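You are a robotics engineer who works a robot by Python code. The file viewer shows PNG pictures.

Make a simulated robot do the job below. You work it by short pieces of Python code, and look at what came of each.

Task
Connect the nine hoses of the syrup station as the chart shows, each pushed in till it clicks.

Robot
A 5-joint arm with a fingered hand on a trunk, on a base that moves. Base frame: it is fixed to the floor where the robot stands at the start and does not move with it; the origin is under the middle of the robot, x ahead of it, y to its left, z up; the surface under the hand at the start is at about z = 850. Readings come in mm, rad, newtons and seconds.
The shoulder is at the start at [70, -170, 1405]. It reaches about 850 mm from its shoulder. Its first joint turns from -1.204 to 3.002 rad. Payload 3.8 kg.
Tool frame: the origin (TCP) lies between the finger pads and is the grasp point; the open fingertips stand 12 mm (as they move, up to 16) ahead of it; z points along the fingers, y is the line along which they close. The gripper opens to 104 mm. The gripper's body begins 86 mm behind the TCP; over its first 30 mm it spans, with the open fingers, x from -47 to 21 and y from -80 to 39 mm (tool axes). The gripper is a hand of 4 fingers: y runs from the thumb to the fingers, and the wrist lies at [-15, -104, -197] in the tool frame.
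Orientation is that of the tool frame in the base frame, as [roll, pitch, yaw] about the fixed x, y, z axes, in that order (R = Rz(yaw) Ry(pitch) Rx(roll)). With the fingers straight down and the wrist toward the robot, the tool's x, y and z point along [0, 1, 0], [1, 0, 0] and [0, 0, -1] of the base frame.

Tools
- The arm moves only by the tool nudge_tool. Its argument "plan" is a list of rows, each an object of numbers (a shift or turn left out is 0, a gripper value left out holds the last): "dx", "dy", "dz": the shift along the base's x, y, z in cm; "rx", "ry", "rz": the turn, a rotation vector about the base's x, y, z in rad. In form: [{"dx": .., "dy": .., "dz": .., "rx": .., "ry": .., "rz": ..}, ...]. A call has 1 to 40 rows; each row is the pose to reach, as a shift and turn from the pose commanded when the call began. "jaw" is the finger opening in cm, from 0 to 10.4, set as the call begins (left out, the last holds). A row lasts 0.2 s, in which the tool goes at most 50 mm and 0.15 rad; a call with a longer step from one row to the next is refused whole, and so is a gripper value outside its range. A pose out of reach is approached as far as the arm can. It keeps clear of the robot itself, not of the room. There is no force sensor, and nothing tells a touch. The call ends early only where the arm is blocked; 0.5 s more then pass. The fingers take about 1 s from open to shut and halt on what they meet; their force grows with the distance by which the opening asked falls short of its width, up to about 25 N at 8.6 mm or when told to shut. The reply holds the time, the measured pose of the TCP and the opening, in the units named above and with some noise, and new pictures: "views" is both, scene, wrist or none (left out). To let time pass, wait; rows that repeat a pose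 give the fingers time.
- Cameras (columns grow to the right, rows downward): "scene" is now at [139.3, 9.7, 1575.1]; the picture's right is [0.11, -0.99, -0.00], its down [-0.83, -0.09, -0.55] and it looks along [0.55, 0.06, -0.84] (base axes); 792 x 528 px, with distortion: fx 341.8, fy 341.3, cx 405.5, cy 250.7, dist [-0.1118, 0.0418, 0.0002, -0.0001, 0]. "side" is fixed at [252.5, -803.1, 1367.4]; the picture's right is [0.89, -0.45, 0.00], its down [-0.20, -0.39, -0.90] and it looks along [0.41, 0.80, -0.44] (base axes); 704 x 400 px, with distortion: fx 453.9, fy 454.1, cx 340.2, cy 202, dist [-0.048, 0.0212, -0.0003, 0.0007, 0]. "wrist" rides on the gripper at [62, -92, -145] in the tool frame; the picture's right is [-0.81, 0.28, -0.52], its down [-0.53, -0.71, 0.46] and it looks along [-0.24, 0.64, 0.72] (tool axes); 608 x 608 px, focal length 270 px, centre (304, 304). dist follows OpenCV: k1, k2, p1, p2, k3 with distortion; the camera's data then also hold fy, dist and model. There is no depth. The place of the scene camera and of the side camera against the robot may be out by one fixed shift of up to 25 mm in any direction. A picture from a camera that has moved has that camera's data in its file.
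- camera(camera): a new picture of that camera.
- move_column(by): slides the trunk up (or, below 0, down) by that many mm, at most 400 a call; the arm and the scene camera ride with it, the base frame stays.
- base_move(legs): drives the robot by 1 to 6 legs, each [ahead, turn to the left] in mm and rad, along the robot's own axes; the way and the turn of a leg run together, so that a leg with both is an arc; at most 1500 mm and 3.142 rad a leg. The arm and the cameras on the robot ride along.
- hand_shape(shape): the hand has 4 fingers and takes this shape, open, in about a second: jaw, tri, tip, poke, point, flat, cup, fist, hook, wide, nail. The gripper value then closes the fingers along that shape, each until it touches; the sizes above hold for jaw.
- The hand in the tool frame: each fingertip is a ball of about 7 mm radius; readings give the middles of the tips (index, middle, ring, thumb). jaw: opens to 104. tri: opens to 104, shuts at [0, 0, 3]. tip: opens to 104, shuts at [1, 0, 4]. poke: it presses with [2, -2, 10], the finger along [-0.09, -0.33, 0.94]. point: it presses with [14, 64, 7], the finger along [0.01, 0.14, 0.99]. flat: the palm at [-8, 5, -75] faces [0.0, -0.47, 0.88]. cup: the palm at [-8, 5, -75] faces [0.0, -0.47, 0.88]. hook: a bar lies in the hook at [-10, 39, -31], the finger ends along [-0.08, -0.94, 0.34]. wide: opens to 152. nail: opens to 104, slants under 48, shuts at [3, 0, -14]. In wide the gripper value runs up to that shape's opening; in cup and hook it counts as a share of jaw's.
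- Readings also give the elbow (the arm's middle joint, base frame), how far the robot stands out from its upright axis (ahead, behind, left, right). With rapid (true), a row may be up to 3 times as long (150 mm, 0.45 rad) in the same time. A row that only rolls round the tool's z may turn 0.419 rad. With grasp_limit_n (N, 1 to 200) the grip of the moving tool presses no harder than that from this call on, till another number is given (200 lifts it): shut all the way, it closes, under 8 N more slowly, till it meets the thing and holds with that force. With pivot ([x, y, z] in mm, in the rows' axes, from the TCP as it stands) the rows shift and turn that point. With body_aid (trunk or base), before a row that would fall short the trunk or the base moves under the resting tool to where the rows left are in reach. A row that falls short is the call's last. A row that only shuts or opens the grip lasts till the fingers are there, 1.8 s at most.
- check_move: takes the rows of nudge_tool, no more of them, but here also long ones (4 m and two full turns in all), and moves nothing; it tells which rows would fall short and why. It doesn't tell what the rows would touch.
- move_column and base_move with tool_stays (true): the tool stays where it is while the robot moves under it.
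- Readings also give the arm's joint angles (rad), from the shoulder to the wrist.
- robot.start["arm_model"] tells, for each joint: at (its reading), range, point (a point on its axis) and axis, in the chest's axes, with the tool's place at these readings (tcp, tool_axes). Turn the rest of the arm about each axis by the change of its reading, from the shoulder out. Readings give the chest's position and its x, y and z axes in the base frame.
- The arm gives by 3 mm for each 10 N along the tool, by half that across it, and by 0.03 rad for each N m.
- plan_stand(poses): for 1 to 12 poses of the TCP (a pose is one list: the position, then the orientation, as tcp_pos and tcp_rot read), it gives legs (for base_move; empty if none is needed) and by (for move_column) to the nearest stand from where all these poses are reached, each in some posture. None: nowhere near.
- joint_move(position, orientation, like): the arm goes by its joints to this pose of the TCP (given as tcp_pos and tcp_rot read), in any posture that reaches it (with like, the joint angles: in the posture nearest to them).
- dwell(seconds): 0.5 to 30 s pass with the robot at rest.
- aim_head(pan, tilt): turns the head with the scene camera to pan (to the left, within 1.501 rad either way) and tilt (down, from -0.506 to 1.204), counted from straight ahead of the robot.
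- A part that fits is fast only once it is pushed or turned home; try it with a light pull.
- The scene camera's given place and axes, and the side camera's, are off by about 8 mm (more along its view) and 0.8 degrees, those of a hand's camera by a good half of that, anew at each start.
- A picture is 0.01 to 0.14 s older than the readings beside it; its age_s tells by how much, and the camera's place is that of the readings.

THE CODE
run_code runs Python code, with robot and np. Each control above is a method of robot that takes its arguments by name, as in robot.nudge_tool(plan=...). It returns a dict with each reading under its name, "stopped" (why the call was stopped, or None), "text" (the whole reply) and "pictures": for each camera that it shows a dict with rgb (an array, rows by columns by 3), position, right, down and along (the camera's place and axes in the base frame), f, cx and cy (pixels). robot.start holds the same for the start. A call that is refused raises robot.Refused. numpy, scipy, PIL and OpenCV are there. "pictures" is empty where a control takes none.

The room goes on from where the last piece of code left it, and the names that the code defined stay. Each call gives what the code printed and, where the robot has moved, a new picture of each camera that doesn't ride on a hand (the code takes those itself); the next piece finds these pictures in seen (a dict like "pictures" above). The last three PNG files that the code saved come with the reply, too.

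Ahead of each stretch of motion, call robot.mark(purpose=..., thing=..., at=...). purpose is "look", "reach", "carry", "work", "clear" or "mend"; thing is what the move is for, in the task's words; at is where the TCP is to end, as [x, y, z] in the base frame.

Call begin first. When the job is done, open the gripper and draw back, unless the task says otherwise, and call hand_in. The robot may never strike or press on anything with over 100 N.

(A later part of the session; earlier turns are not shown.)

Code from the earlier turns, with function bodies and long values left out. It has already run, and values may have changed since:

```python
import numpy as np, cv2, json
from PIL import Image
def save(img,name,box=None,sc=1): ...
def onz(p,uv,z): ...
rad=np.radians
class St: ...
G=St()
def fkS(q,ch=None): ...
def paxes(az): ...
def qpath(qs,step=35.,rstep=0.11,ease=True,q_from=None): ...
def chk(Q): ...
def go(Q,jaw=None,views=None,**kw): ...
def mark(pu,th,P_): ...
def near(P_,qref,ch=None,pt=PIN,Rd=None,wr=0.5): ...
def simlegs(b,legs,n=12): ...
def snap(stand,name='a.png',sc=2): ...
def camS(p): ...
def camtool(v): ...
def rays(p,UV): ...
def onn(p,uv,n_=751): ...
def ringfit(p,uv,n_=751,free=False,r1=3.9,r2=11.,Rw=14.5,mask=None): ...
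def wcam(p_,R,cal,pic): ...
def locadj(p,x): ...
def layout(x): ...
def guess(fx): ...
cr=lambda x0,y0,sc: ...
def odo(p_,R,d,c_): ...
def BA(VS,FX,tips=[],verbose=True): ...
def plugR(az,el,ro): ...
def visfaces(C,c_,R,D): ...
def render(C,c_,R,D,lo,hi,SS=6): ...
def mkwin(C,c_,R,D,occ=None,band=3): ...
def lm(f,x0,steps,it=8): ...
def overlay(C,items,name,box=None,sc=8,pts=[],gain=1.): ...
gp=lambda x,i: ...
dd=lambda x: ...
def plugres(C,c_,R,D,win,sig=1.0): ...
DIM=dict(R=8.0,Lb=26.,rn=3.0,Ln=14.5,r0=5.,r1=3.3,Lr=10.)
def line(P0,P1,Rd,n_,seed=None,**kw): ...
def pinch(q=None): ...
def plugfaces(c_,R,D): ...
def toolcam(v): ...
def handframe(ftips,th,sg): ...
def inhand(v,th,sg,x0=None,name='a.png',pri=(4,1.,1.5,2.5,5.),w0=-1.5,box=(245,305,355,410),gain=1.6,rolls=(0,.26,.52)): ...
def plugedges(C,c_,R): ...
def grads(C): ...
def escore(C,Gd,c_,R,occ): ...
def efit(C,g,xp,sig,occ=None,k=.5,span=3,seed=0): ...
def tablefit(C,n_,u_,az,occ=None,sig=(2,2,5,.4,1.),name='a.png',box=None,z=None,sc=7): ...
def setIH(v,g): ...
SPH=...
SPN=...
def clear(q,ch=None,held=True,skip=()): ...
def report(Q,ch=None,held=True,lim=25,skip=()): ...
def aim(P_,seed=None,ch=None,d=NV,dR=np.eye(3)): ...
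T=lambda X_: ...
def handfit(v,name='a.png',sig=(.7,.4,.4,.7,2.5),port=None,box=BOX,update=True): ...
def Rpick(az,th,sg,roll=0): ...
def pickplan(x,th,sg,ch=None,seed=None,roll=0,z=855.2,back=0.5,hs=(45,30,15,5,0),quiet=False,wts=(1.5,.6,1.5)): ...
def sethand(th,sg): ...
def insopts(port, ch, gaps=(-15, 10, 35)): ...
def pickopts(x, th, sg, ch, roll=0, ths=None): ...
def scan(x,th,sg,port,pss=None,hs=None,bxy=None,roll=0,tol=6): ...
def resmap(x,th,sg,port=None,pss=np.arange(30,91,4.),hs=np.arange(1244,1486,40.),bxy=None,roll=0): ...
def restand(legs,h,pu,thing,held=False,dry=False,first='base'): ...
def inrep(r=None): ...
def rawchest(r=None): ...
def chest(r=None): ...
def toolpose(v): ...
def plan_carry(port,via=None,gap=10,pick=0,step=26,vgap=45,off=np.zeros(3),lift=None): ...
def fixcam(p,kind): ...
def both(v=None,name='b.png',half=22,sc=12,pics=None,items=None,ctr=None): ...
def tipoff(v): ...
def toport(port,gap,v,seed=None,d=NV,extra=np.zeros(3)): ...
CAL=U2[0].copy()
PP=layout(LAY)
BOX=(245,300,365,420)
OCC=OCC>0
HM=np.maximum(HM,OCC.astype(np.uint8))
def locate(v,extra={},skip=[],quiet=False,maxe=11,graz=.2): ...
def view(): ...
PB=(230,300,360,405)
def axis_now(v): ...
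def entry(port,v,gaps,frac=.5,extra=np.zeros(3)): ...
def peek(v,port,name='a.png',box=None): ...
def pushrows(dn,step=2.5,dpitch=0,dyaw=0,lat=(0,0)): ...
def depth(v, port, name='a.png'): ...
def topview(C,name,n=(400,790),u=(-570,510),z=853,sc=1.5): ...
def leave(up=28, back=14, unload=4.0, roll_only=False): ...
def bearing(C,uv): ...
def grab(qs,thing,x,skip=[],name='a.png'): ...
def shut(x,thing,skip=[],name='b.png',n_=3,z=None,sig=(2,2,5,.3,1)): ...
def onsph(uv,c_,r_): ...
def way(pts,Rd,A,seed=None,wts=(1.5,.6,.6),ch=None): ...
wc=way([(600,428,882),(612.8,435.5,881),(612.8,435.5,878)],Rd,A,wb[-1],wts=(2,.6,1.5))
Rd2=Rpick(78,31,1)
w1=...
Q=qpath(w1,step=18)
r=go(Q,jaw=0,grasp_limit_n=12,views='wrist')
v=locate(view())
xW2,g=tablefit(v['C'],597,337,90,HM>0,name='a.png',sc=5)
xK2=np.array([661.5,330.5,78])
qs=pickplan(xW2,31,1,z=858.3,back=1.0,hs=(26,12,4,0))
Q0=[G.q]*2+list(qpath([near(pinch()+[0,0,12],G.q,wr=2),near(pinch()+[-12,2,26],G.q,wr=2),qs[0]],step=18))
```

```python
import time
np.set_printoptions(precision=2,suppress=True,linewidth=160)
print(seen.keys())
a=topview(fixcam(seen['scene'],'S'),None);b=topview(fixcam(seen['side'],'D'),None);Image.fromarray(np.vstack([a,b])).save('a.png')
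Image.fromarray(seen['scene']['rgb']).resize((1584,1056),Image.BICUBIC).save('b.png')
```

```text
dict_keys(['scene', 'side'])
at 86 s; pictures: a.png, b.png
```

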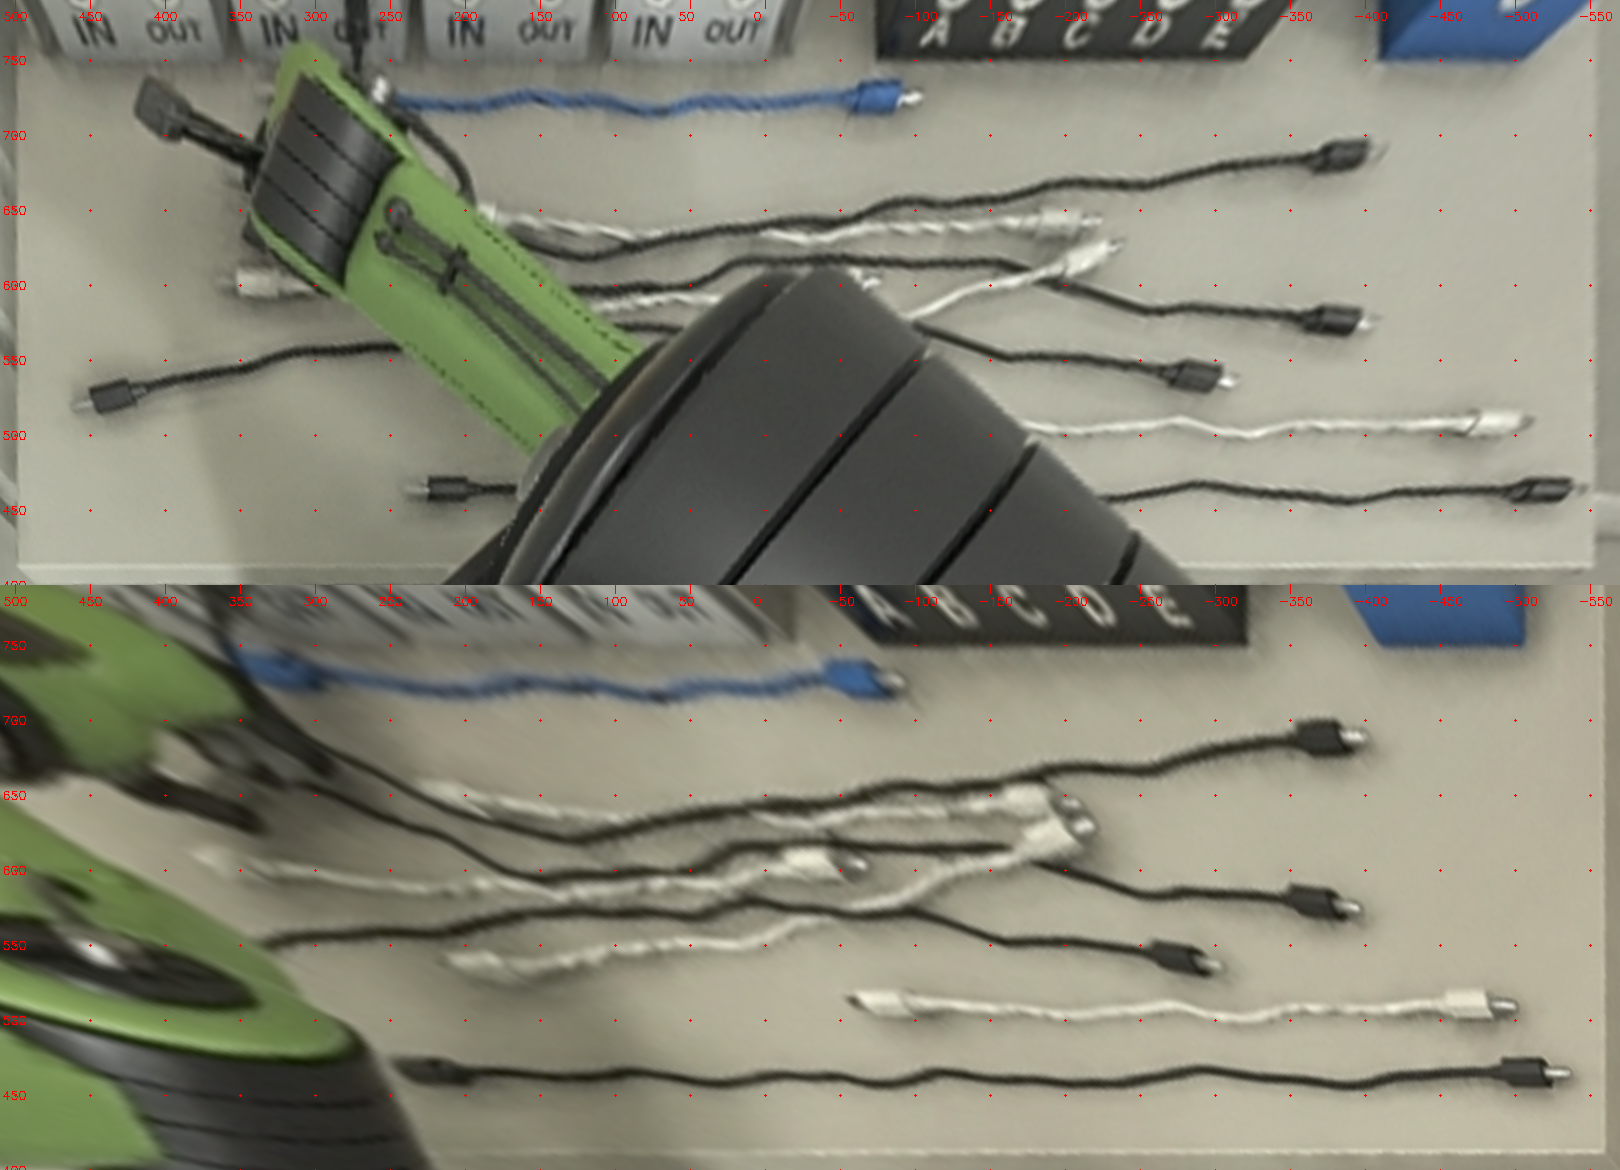

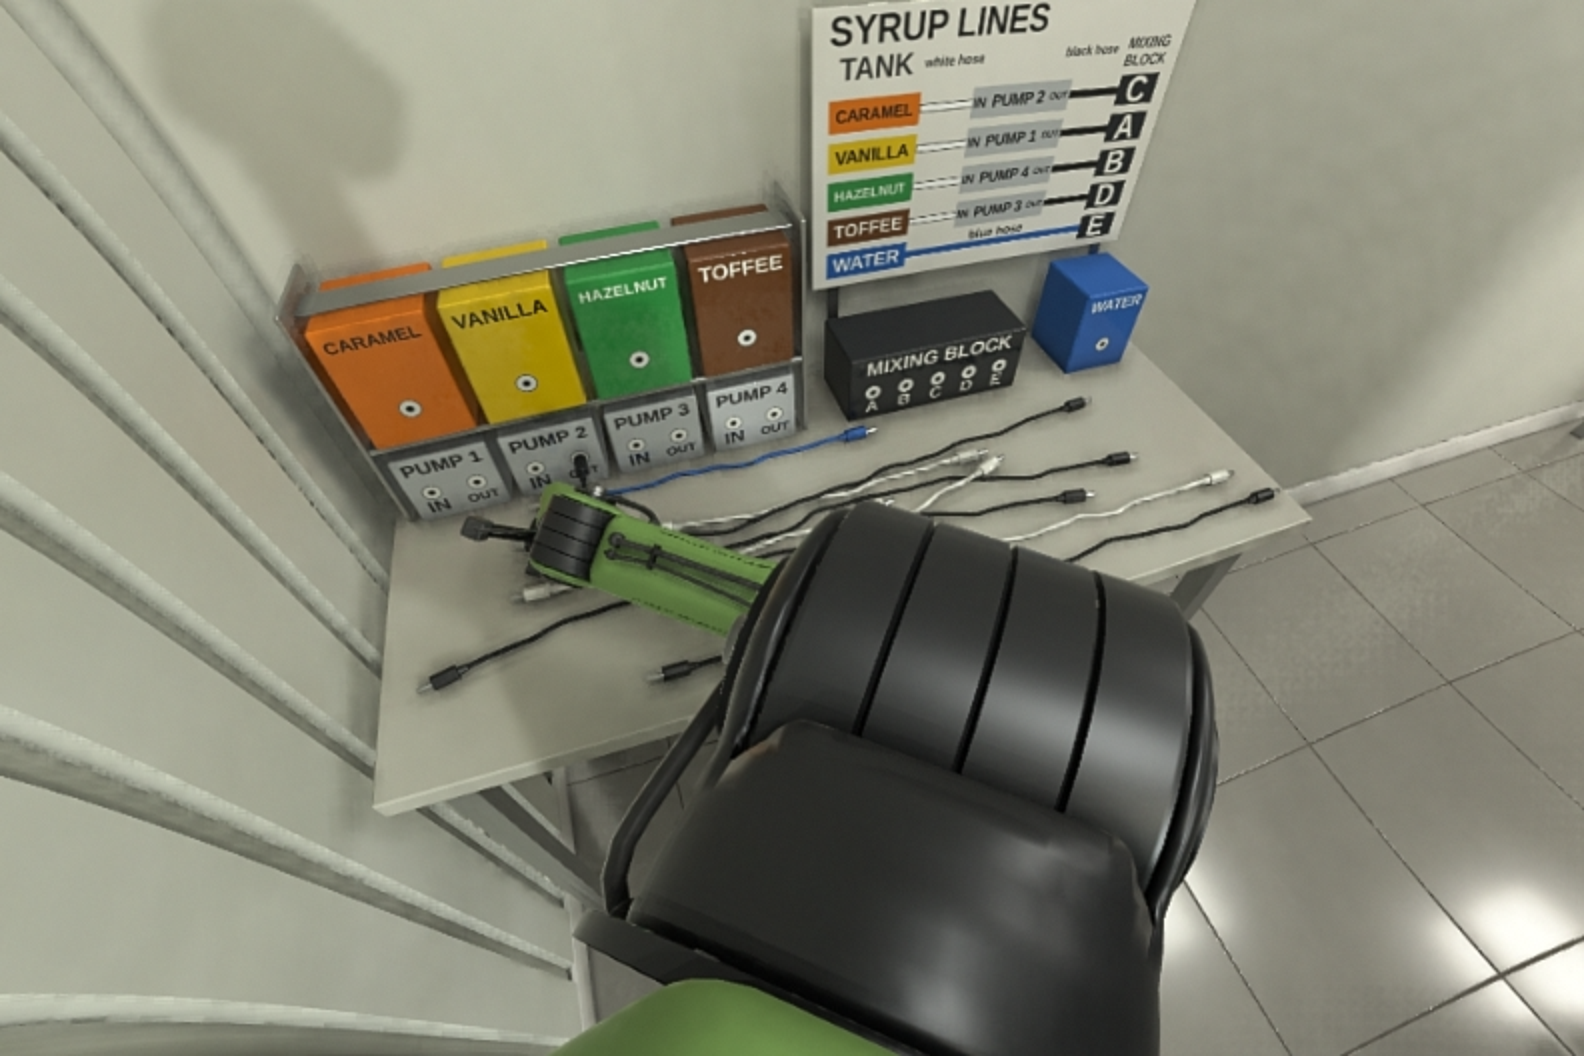

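```python
mark('reach','white hose plug',fkS(qs[-1])[0])
r=go(Q0,jaw=2.5,grasp_limit_n=200,views='wrist');v=locate(view())
Image.fromarray(v['C']['rgb']).resize((1216,1216),Image.BICUBIC).save('b.png')
x,g=tablefit(v['C'],*xW2[:3],None,box=None,name='a.png')
print(pinch(G.q))
```

```text
t 89.0 stop None pinch [595.5 336.1 886. ] err [-1.4  0.8  1.7] [-0.07 -0.06  0.05] gap 25.0 dq [ 0.001 -0.001  0.006 -0.006 -0.004] base [ 10.7 178.1] 50.01 1285.4
rings ['1in', '1out', '2in', 'van', '3out'] maxres 0.03 d [ 0.5 -0.4 -1.1 -0.9  0.8 -0.1] pinch [597.1 335.7 884.9] off [0.3 0.4 0.6]
table fit [597.8 335.7  88.6 858.4   0.3   0.2] 148.3
[596.86 335.35 884.28]
at 89 s; pictures: scene, side, b.png, a.png
```

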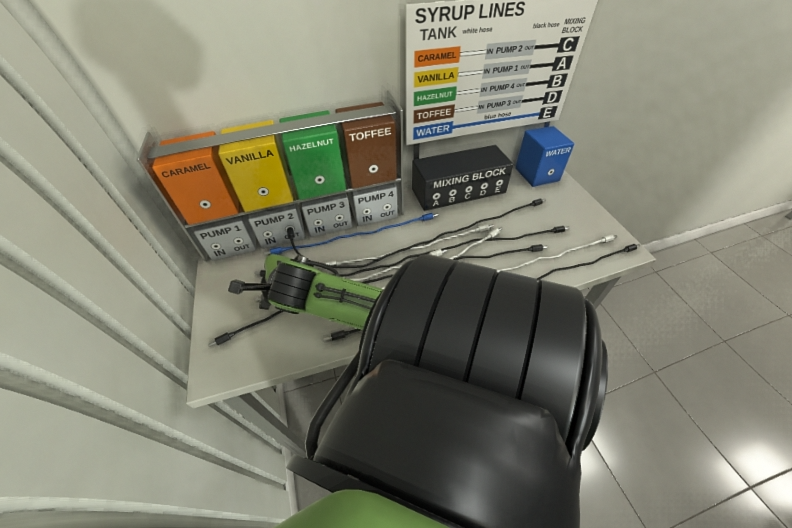

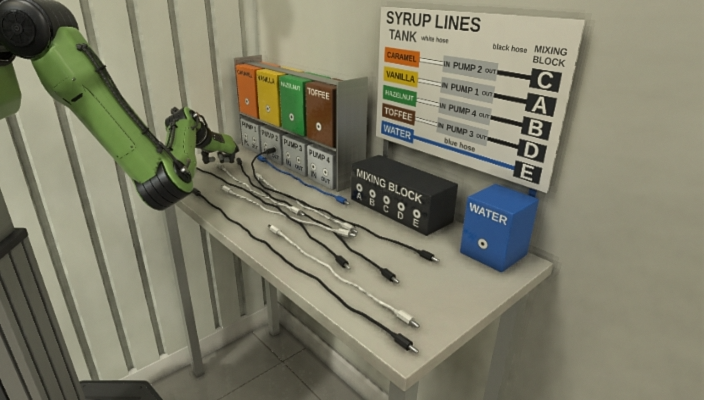

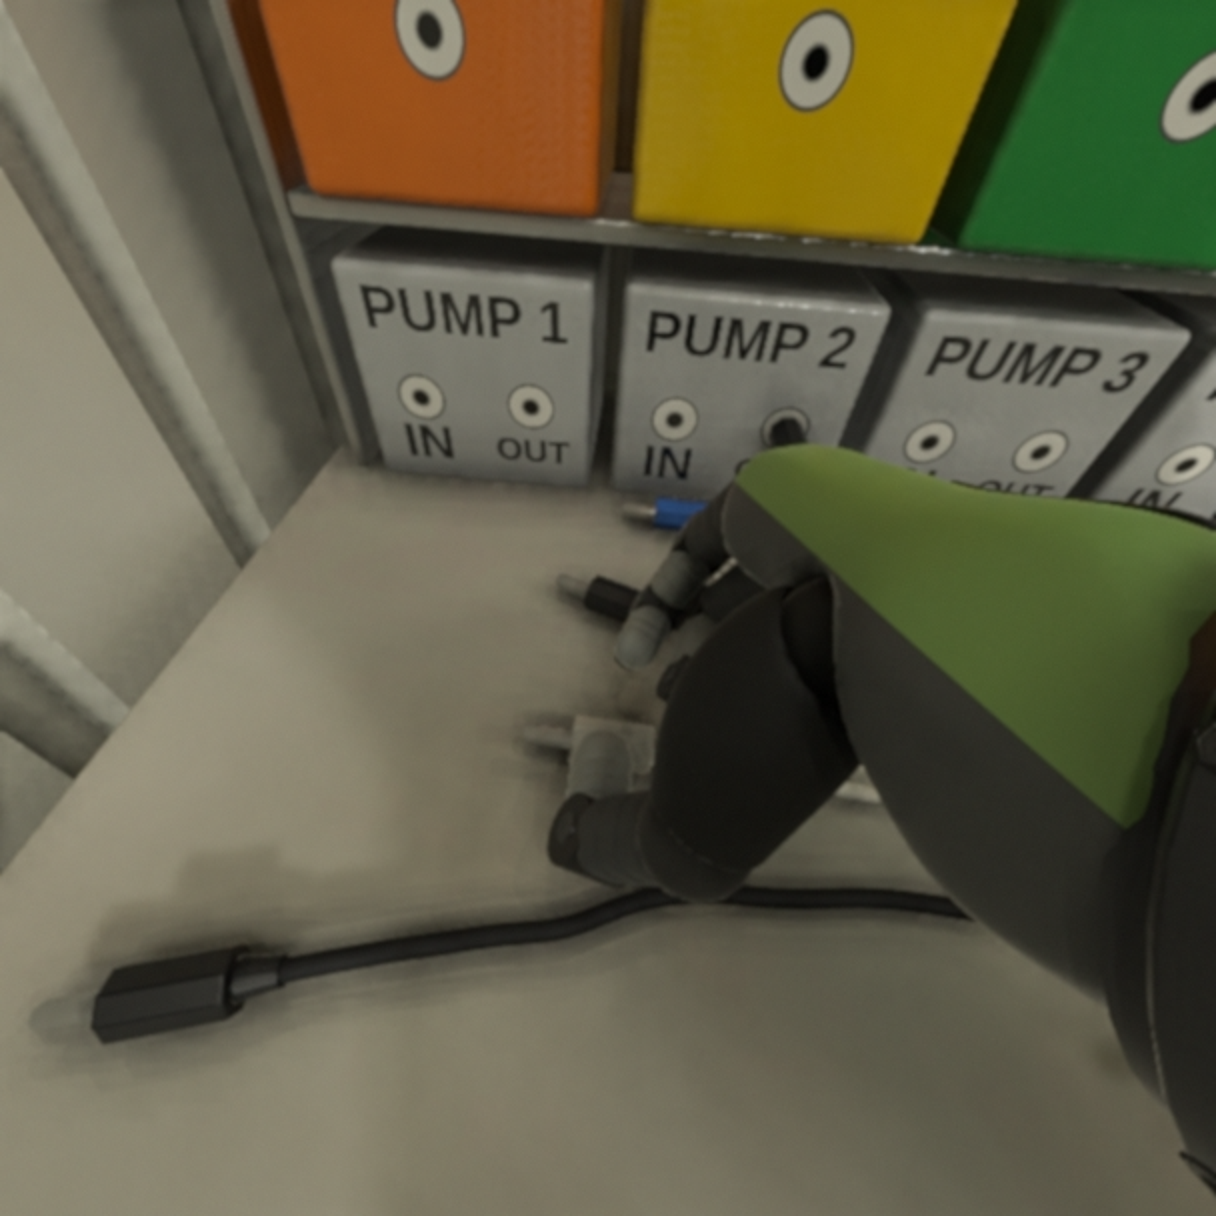

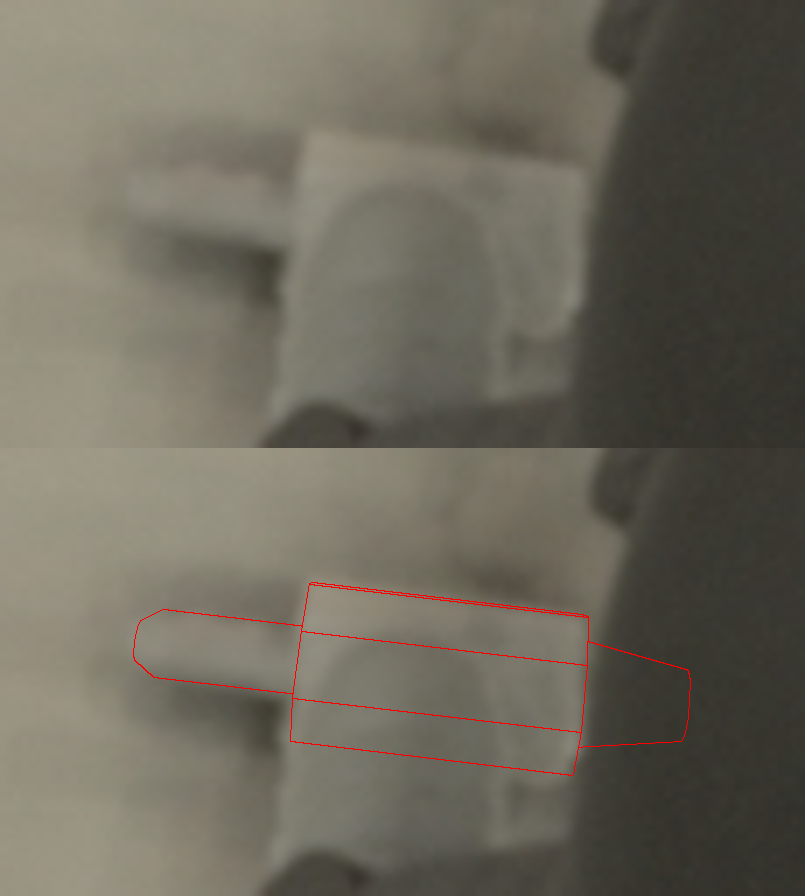

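```python
print([onz(v['C'],uv,852.5) for uv in [(280,463),(330,447),(400,450)]])
xW2=np.array([597.5,335.9,87.5])
qs=pickplan(xW2,30,1,z=858.3,hs=(15,6,0))
x,g,v=grab(qs,'white hose plug',xW2)
```

```text
[array([544.77, 346.12, 852.5 ]), array([555.03, 319.16, 852.5 ]), array([556.94, 279.31, 852.5 ])]
pick q [-0.1   0.51  1.87 -1.07  1.44] err roll,pitch,yaw [-0.8 -1.2 -0.6] 0.06
t 90.3 stop None pinch [596.1 336.5 860.2] err [-1.4  1.   1.9] [-0.04  0.08  0.07] gap 25.0 dq [-0.002  0.     0.008 -0.007 -0.   ] base [ 10.7 178.1] 50.01 1285.4
rings ['1in', '1out', '2in', '3in', '3out'] maxres 0.04 d [ 0.6 -0.5 -0.5  0.4  0.5 -0.7] pinch [597.3 335.4 859.7] off [-0.2 -0.   1.5]
tips [array([618.3 , 331.43, 859.45]), array([579.19, 337.84, 859.88])] [[2.2, 20.1, -13.7], [-8.9, -3.8, -47.8], [-25.0, -6.6, -55.7], [2.8, -19.5, -15.2]]
table fit [598.6 335.5  86.  858.4   1.1   0.2] 258.9
pinch-plug (fwd,left,up) [-0.2  1.3  1.3]
at 91 s; pictures: scene, side, a.png
```

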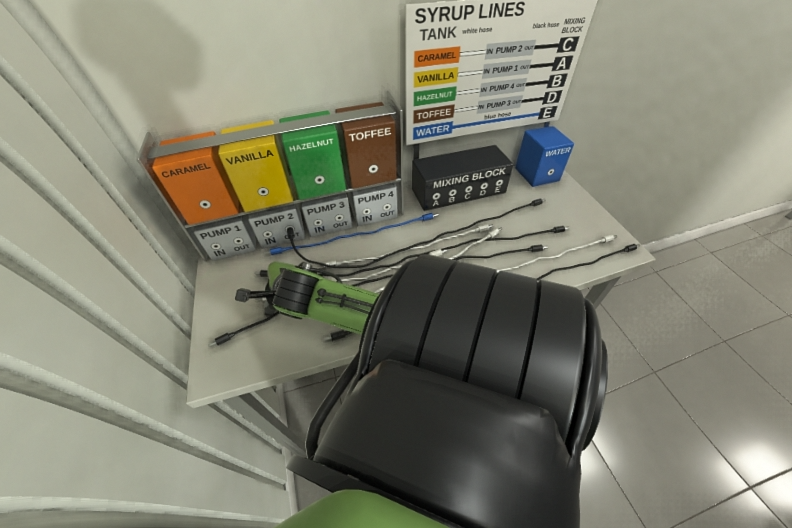

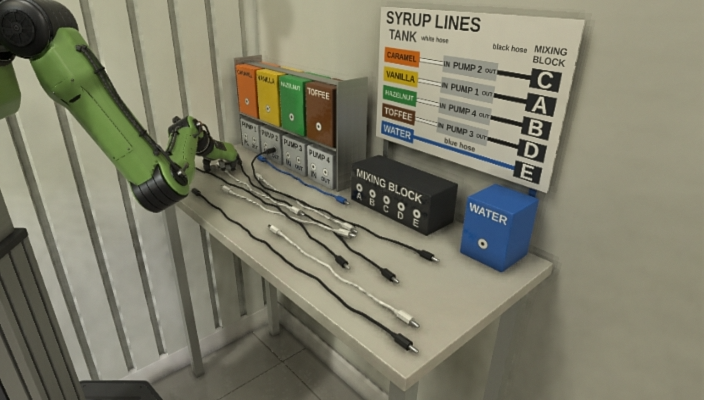

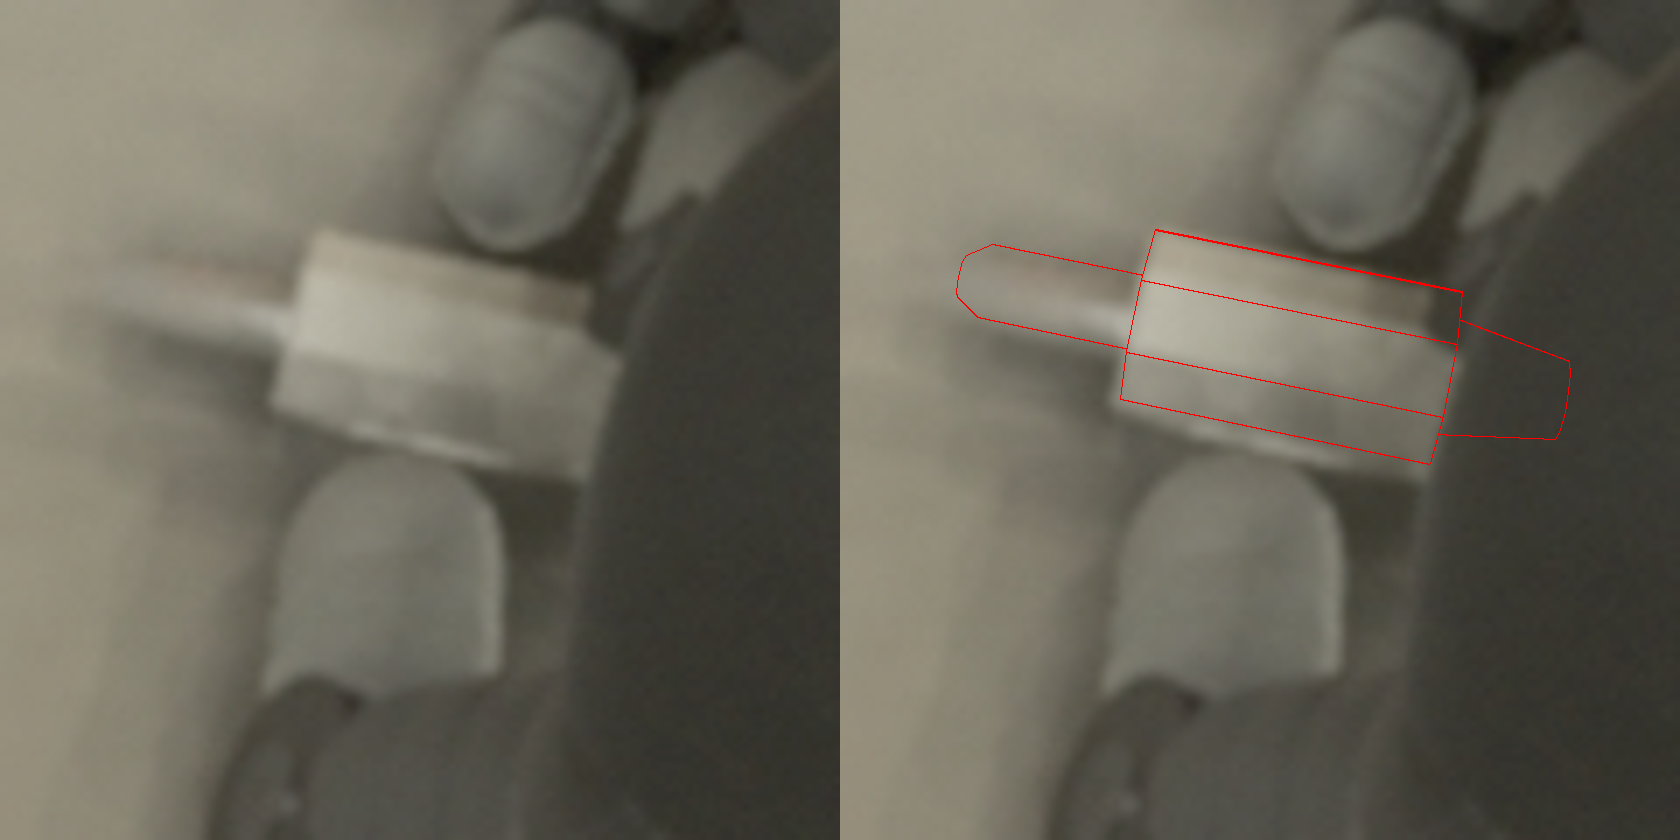

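```python
def shut(x,thing,skip=[],name='b.png',n_=3,z=None,sig=(2,2,5,.3,1),d=(0,0,0),box=None,occ=None):
    q=near(pinch(G.q)+np.array(d,float),G.q,wr=2) if np.any(d) else G.q
    mark('reach',thing,fkS(q)[0]);r=go([q]*n_,jaw=0,grasp_limit_n=6,views='wrist');v=locate(view(),skip=skip)
    Tp,TR=v['T'];print('tips',[(Tp+TR@np.array(r['fingertips'][i])).round(1) for i in (0,3)],r['fingertips'])
    x,g=tablefit(v['C'],*x[:3],OCC if occ is None else occ,box=box or BOX,sig=sig,name=name,z=z);setIH(v,g);inrep();return x,g,v
G.th=30;G.sg=1
x,g,v=shut(x,'white hose plug',d=(0.3,0,-1.0))
```

```text
t 91.6 stop None pinch [595.7 335.6 858.3] err [-2.   0.2  1.1] [-0.06 -0.09  0.03] gap 11.6 dq [-0.002  0.001  0.01  -0.008 -0.   ] base [ 10.7 178.1] 50.01 1285.4
rings ['1in', '1out', '2in', '3in', '3out'] maxres 0.03 d [ 0.9  0.  -0.2 -0.5  0.3  0.2] pinch [597.1 335.3 858.5] off [-0.6 -0.1  1.3]
tips [array([609.7, 334. , 859.6]), array([582.7, 337.5, 858.4])] [[4.0, 11.3, -14.5], [-7.9, -3.7, -49.7], [-25.0, -7.2, -56.5], [3.0, -15.9, -14.7]]
table fit [596.9 335.7  86.8 857.9   0.8   0.2] 196.8
plug centre vs tips (fwd,left,up) [-0.  -0.7 -1.1] yaw 4.2 theta 27.9 tip dist 27.2
at 92 s; pictures: scene, side, b.png
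```

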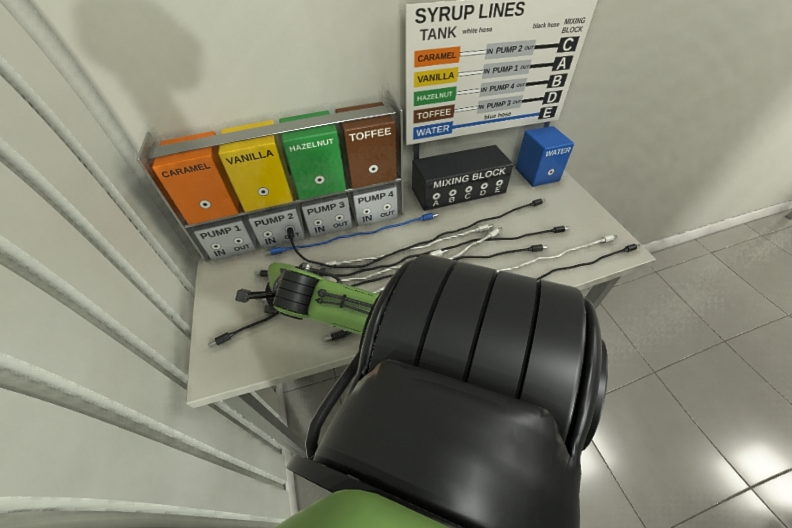

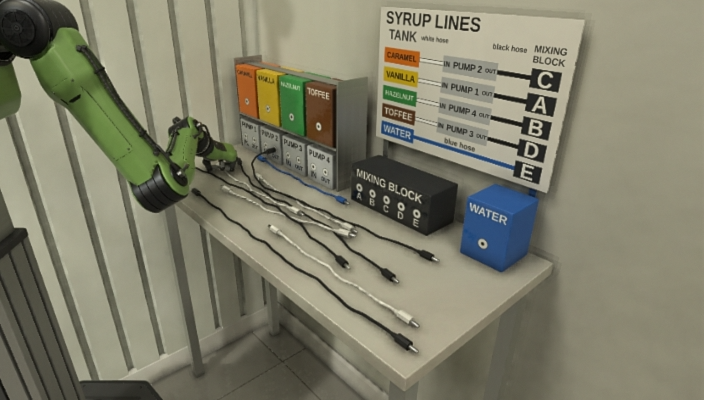

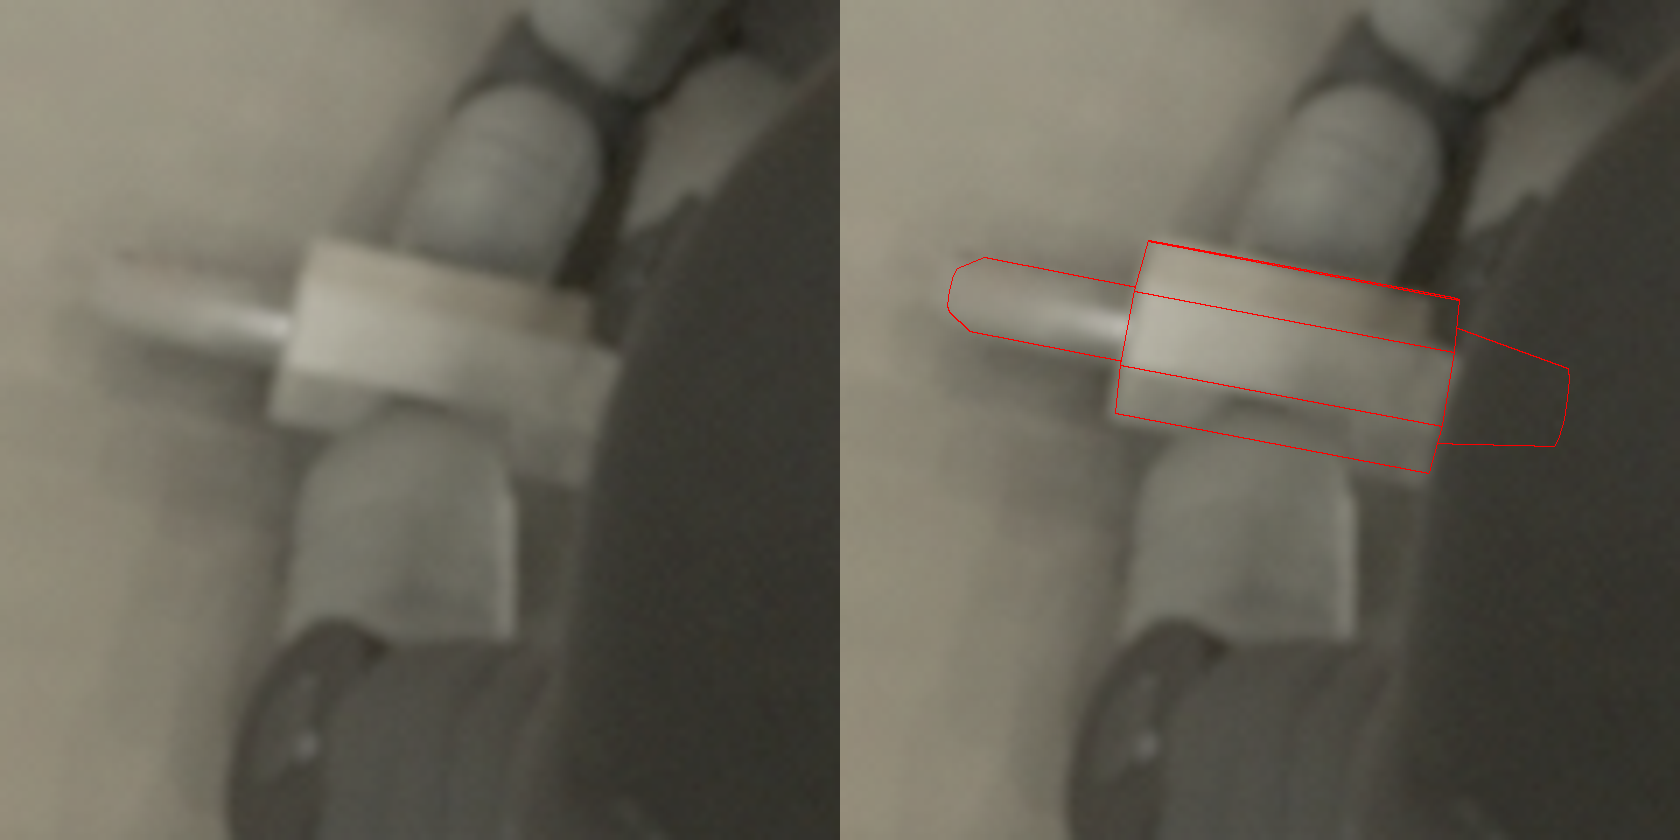

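```python
PORT='1in'
Q=plan_carry(PORT,via=[(618,385,893),(662,428,899)],gap=8,vgap=22,lift=[near(pinch(G.q)+[0,1,14],G.q)])
for q in Q: 
    p_,R=fkS(q);print((p_+R@G.c).round(),(R@G.ax).round(2))
```

```text
[([41, 41, 42], [0.8, 0.3, 0.9, -1.5, 2.6])]
17 every row is in reach
clear rack/ntip:7@14 table/itip:16@0 table/rpip:16@0 table/plug:16@0 table/ttip:17@0 table/rdip:19@0 table/tip2:19@0 rack/cam:19@14 table/idip:20@0 table/mpip:23@0 table/mdip:23@0 table/ntip:24@0 | margin 0.33
clear rack/ntip:-16@0 rack/cam:-4@0 rack/tip2:3@0 rack/ttip:5@0 rack/plug:5@0 rack/itip:7@0 rack/idip:11@0 rack/imid:16@0 rack/tmid:17@0 rack/ipip:20@0 table/rpip:23@0 table/idip:24@0 | margin 0.36
[598. 337. 865.] [0.05 1.   0.02]
[598. 337. 870.] [0.1  0.99 0.03]
[602. 347. 873.] [0.19 0.98 0.08]
[607. 360. 879.] [0.28 0.95 0.13]
[612. 374. 886.] [0.36 0.92 0.17]
[619. 387. 894.] [0.45 0.87 0.21]
[629. 400. 898.] [0.53 0.81 0.23]
[639. 411. 899.] [0.62 0.75 0.23]
[650. 421. 899.] [0.7  0.68 0.22]
[661. 428. 899.] [0.77 0.6  0.2 ]
[670. 432. 899.] [0.84 0.51 0.18]
[678. 433. 899.] [0.89 0.42 0.15]
[685. 433. 898.] [0.94 0.32 0.11]
[692. 433. 897.] [0.97 0.22 0.07]
[701. 436. 897.] [0.99 0.11 0.04]
[709. 438. 896.] [1.   0.04 0.01]
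[713. 439. 895.] [ 1. -0.  0.]
at 92 s; pictures: scene, side
```

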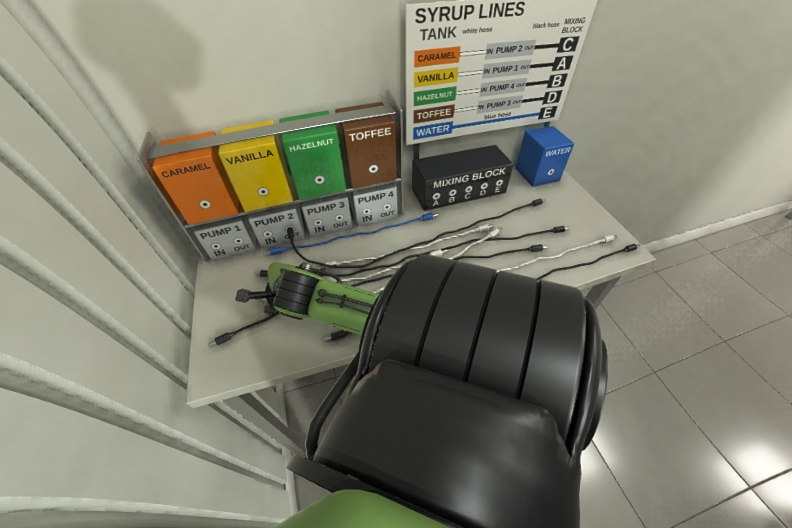

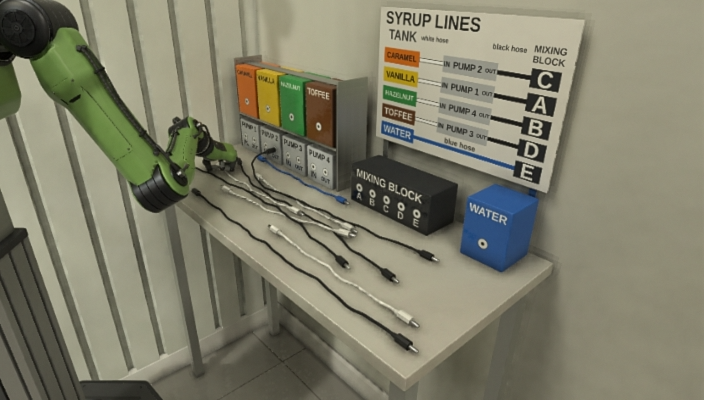

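```python
def where(q,ch=None,names=('cam','wrist','palm','tip2','ipip','rpip')):
    p_,R=fkS(q,ch) if ch else fkS(q)
    print({n_:(p_+R@SPH[SPN.index(n_),:3]).round().tolist() for n_ in names})
for dp in (0,2,4):
    q,ro,e=aim(PP[PORT]+[15.3,0,0],Q[-1],d=np.array([np.cos(rad(dp)),0,np.sin(rad(dp))]));print(dp,ro);where(q);report([q],lim=10)
print(G.ax,G.c,CAL)
```

```text
0 40.38977212825335
{'cam': [737.0, 415.0, 1074.0], 'wrist': [646.0, 424.0, 1085.0], 'palm': [678.0, 404.0, 974.0], 'tip2': [737.0, 463.0, 920.0], 'ipip': [719.0, 386.0, 890.0], 'rpip': [692.0, 414.0, 881.0]}
clear rack/ntip:-16@0 rack/cam:-4@0 rack/tip2:3@0 rack/ttip:5@0 rack/plug:5@0 rack/itip:7@0 | margin 0.36
2 41.860281636346166
{'cam': [731.0, 411.0, 1073.0], 'wrist': [639.0, 420.0, 1081.0], 'palm': [675.0, 402.0, 970.0], 'tip2': [736.0, 462.0, 920.0], 'ipip': [720.0, 386.0, 887.0], 'rpip': [693.0, 415.0, 878.0]}
clear rack/ntip:-16@0 rack/cam:2@0 rack/tip2:4@0 rack/plug:5@0 rack/ttip:6@0 rack/itip:7@0 | margin 0.34
4 43.34944387001576
{'cam': [724.0, 407.0, 1071.0], 'wrist': [633.0, 416.0, 1076.0], 'palm': [672.0, 401.0, 966.0], 'tip2': [735.0, 462.0, 920.0], 'ipip': [720.0, 386.0, 884.0], 'rpip': [694.0, 415.0, 875.0]}
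clear rack/ntip:-16@0 rack/tip2:4@0 rack/plug:5@0 rack/itip:6@0 rack/ttip:6@0 rack/cam:8@0 | margin 0.33
[ 0.88 -0.11  0.46] [  3.    -1.56 -13.64] [-2.84  8.15  6.2  -4.96 -8.18  1.73  0.3   0.03 -0.14]
at 92 s; pictures: none, as the robot has not moved
```

```python
mark('carry','white hose plug to PUMP 1 IN',fkS(Q[-1])[0])
r=go(Q,grasp_limit_n=14,views='wrist');v=locate(view(),skip=[PORT])
Image.fromarray(v['C']['rgb']).resize((1216,1216),Image.BICUBIC).save('b.png')
handfit(v,sig=(1,.6,.6,3.5,2),port=PORT,box=PB);inrep()
```

```text
t 95.8 stop None pinch [711.6 439.2 895.4] err [-0.7  0.9 -0.1] [0.04 0.28 0.11] gap 8.9 dq [-0.002 -0.002  0.007 -0.007  0.002] base [ 10.7 178.1] 50.01 1285.4
rings ['1out'] maxres 0.0 d [ 0.1  0.1  0.  -0.   0.   0.1] pinch [711.2 439.  895.4] off [-1.   0.6 -0.1]
in hand change [ 0.8 -0.5  0.8  4.   3.1  0.8] 184 tip moved [0.8 1.5 2.4]
tip-port [-8.2  0.2  2.6] axis deg [0.8 4.8]
plug centre vs tips (fwd,left,up) [ 1.5 -0.8  0.7] yaw 4.7 theta 24.5 tip dist 24.1
at 96 s; pictures: scene, side, b.png, a.png
```

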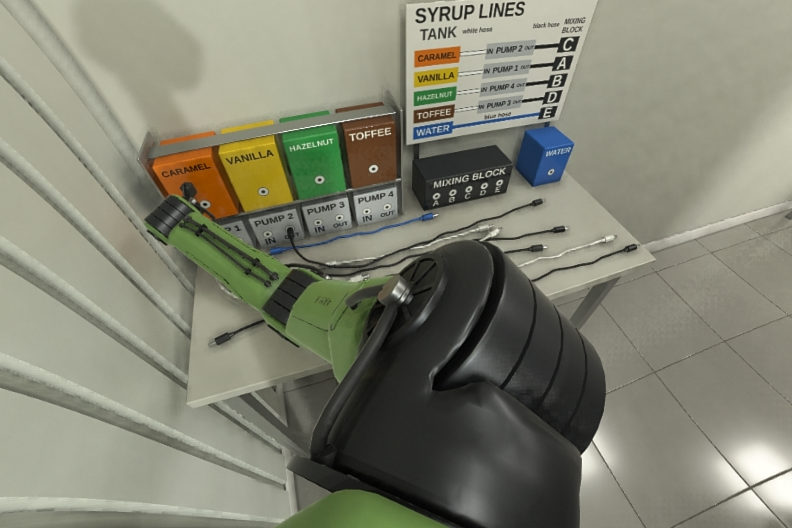

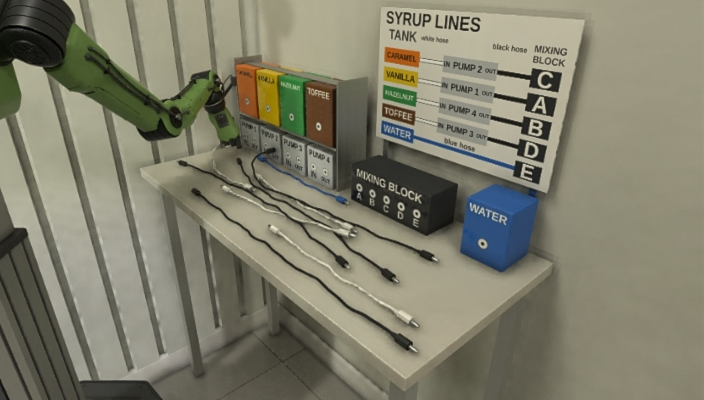

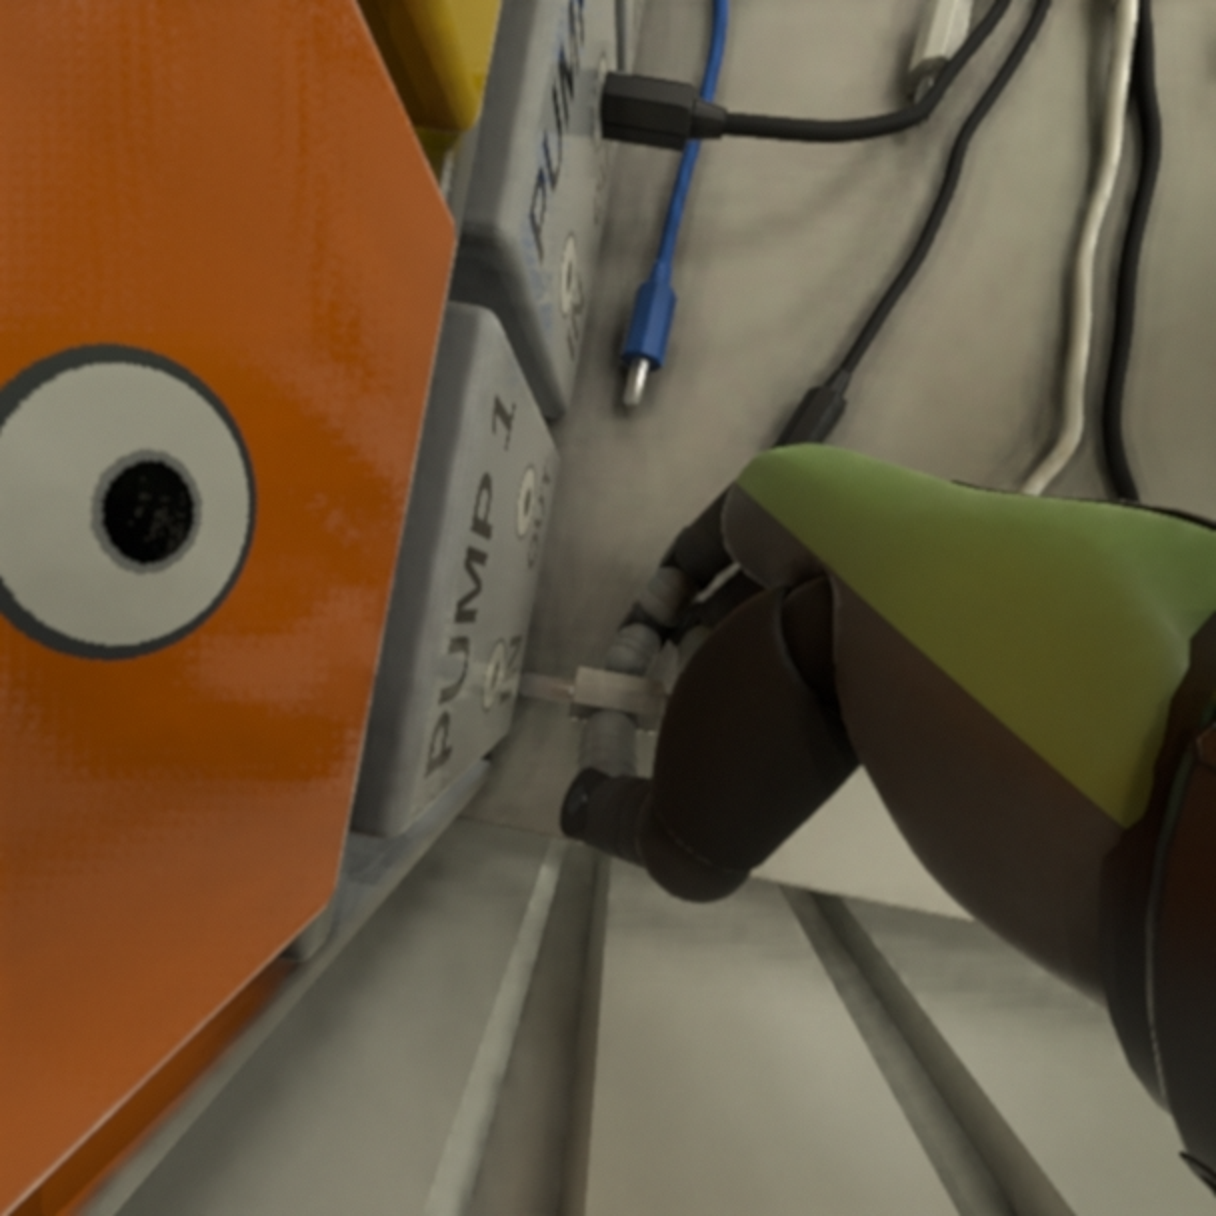

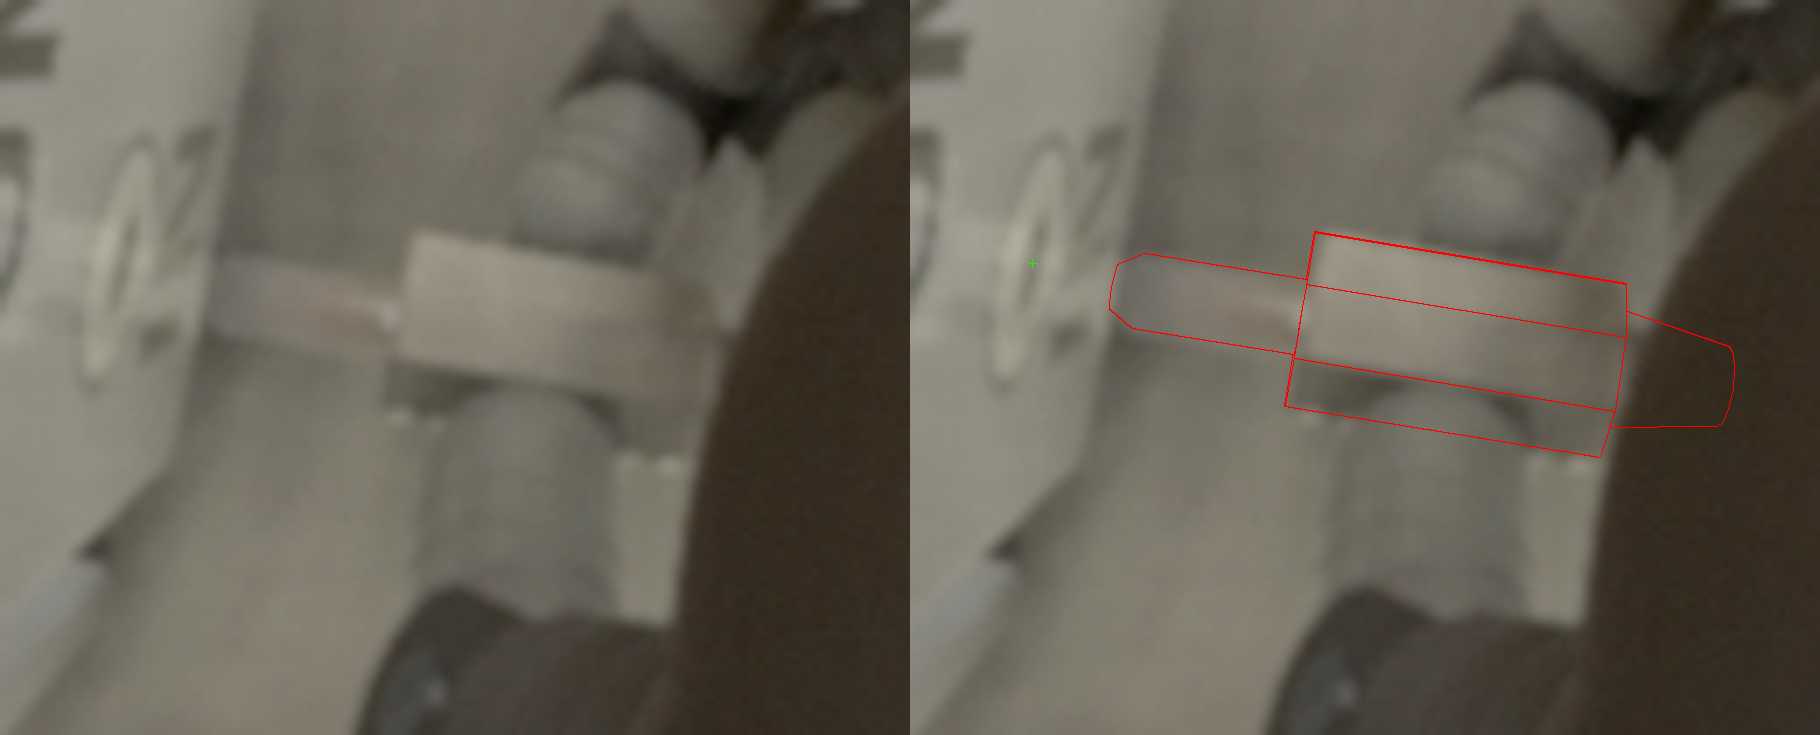

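```python
both(v,name='a.png',half=20,sc=16,pics=seen)
```

```text
at 96 s; pictures: a.png
```

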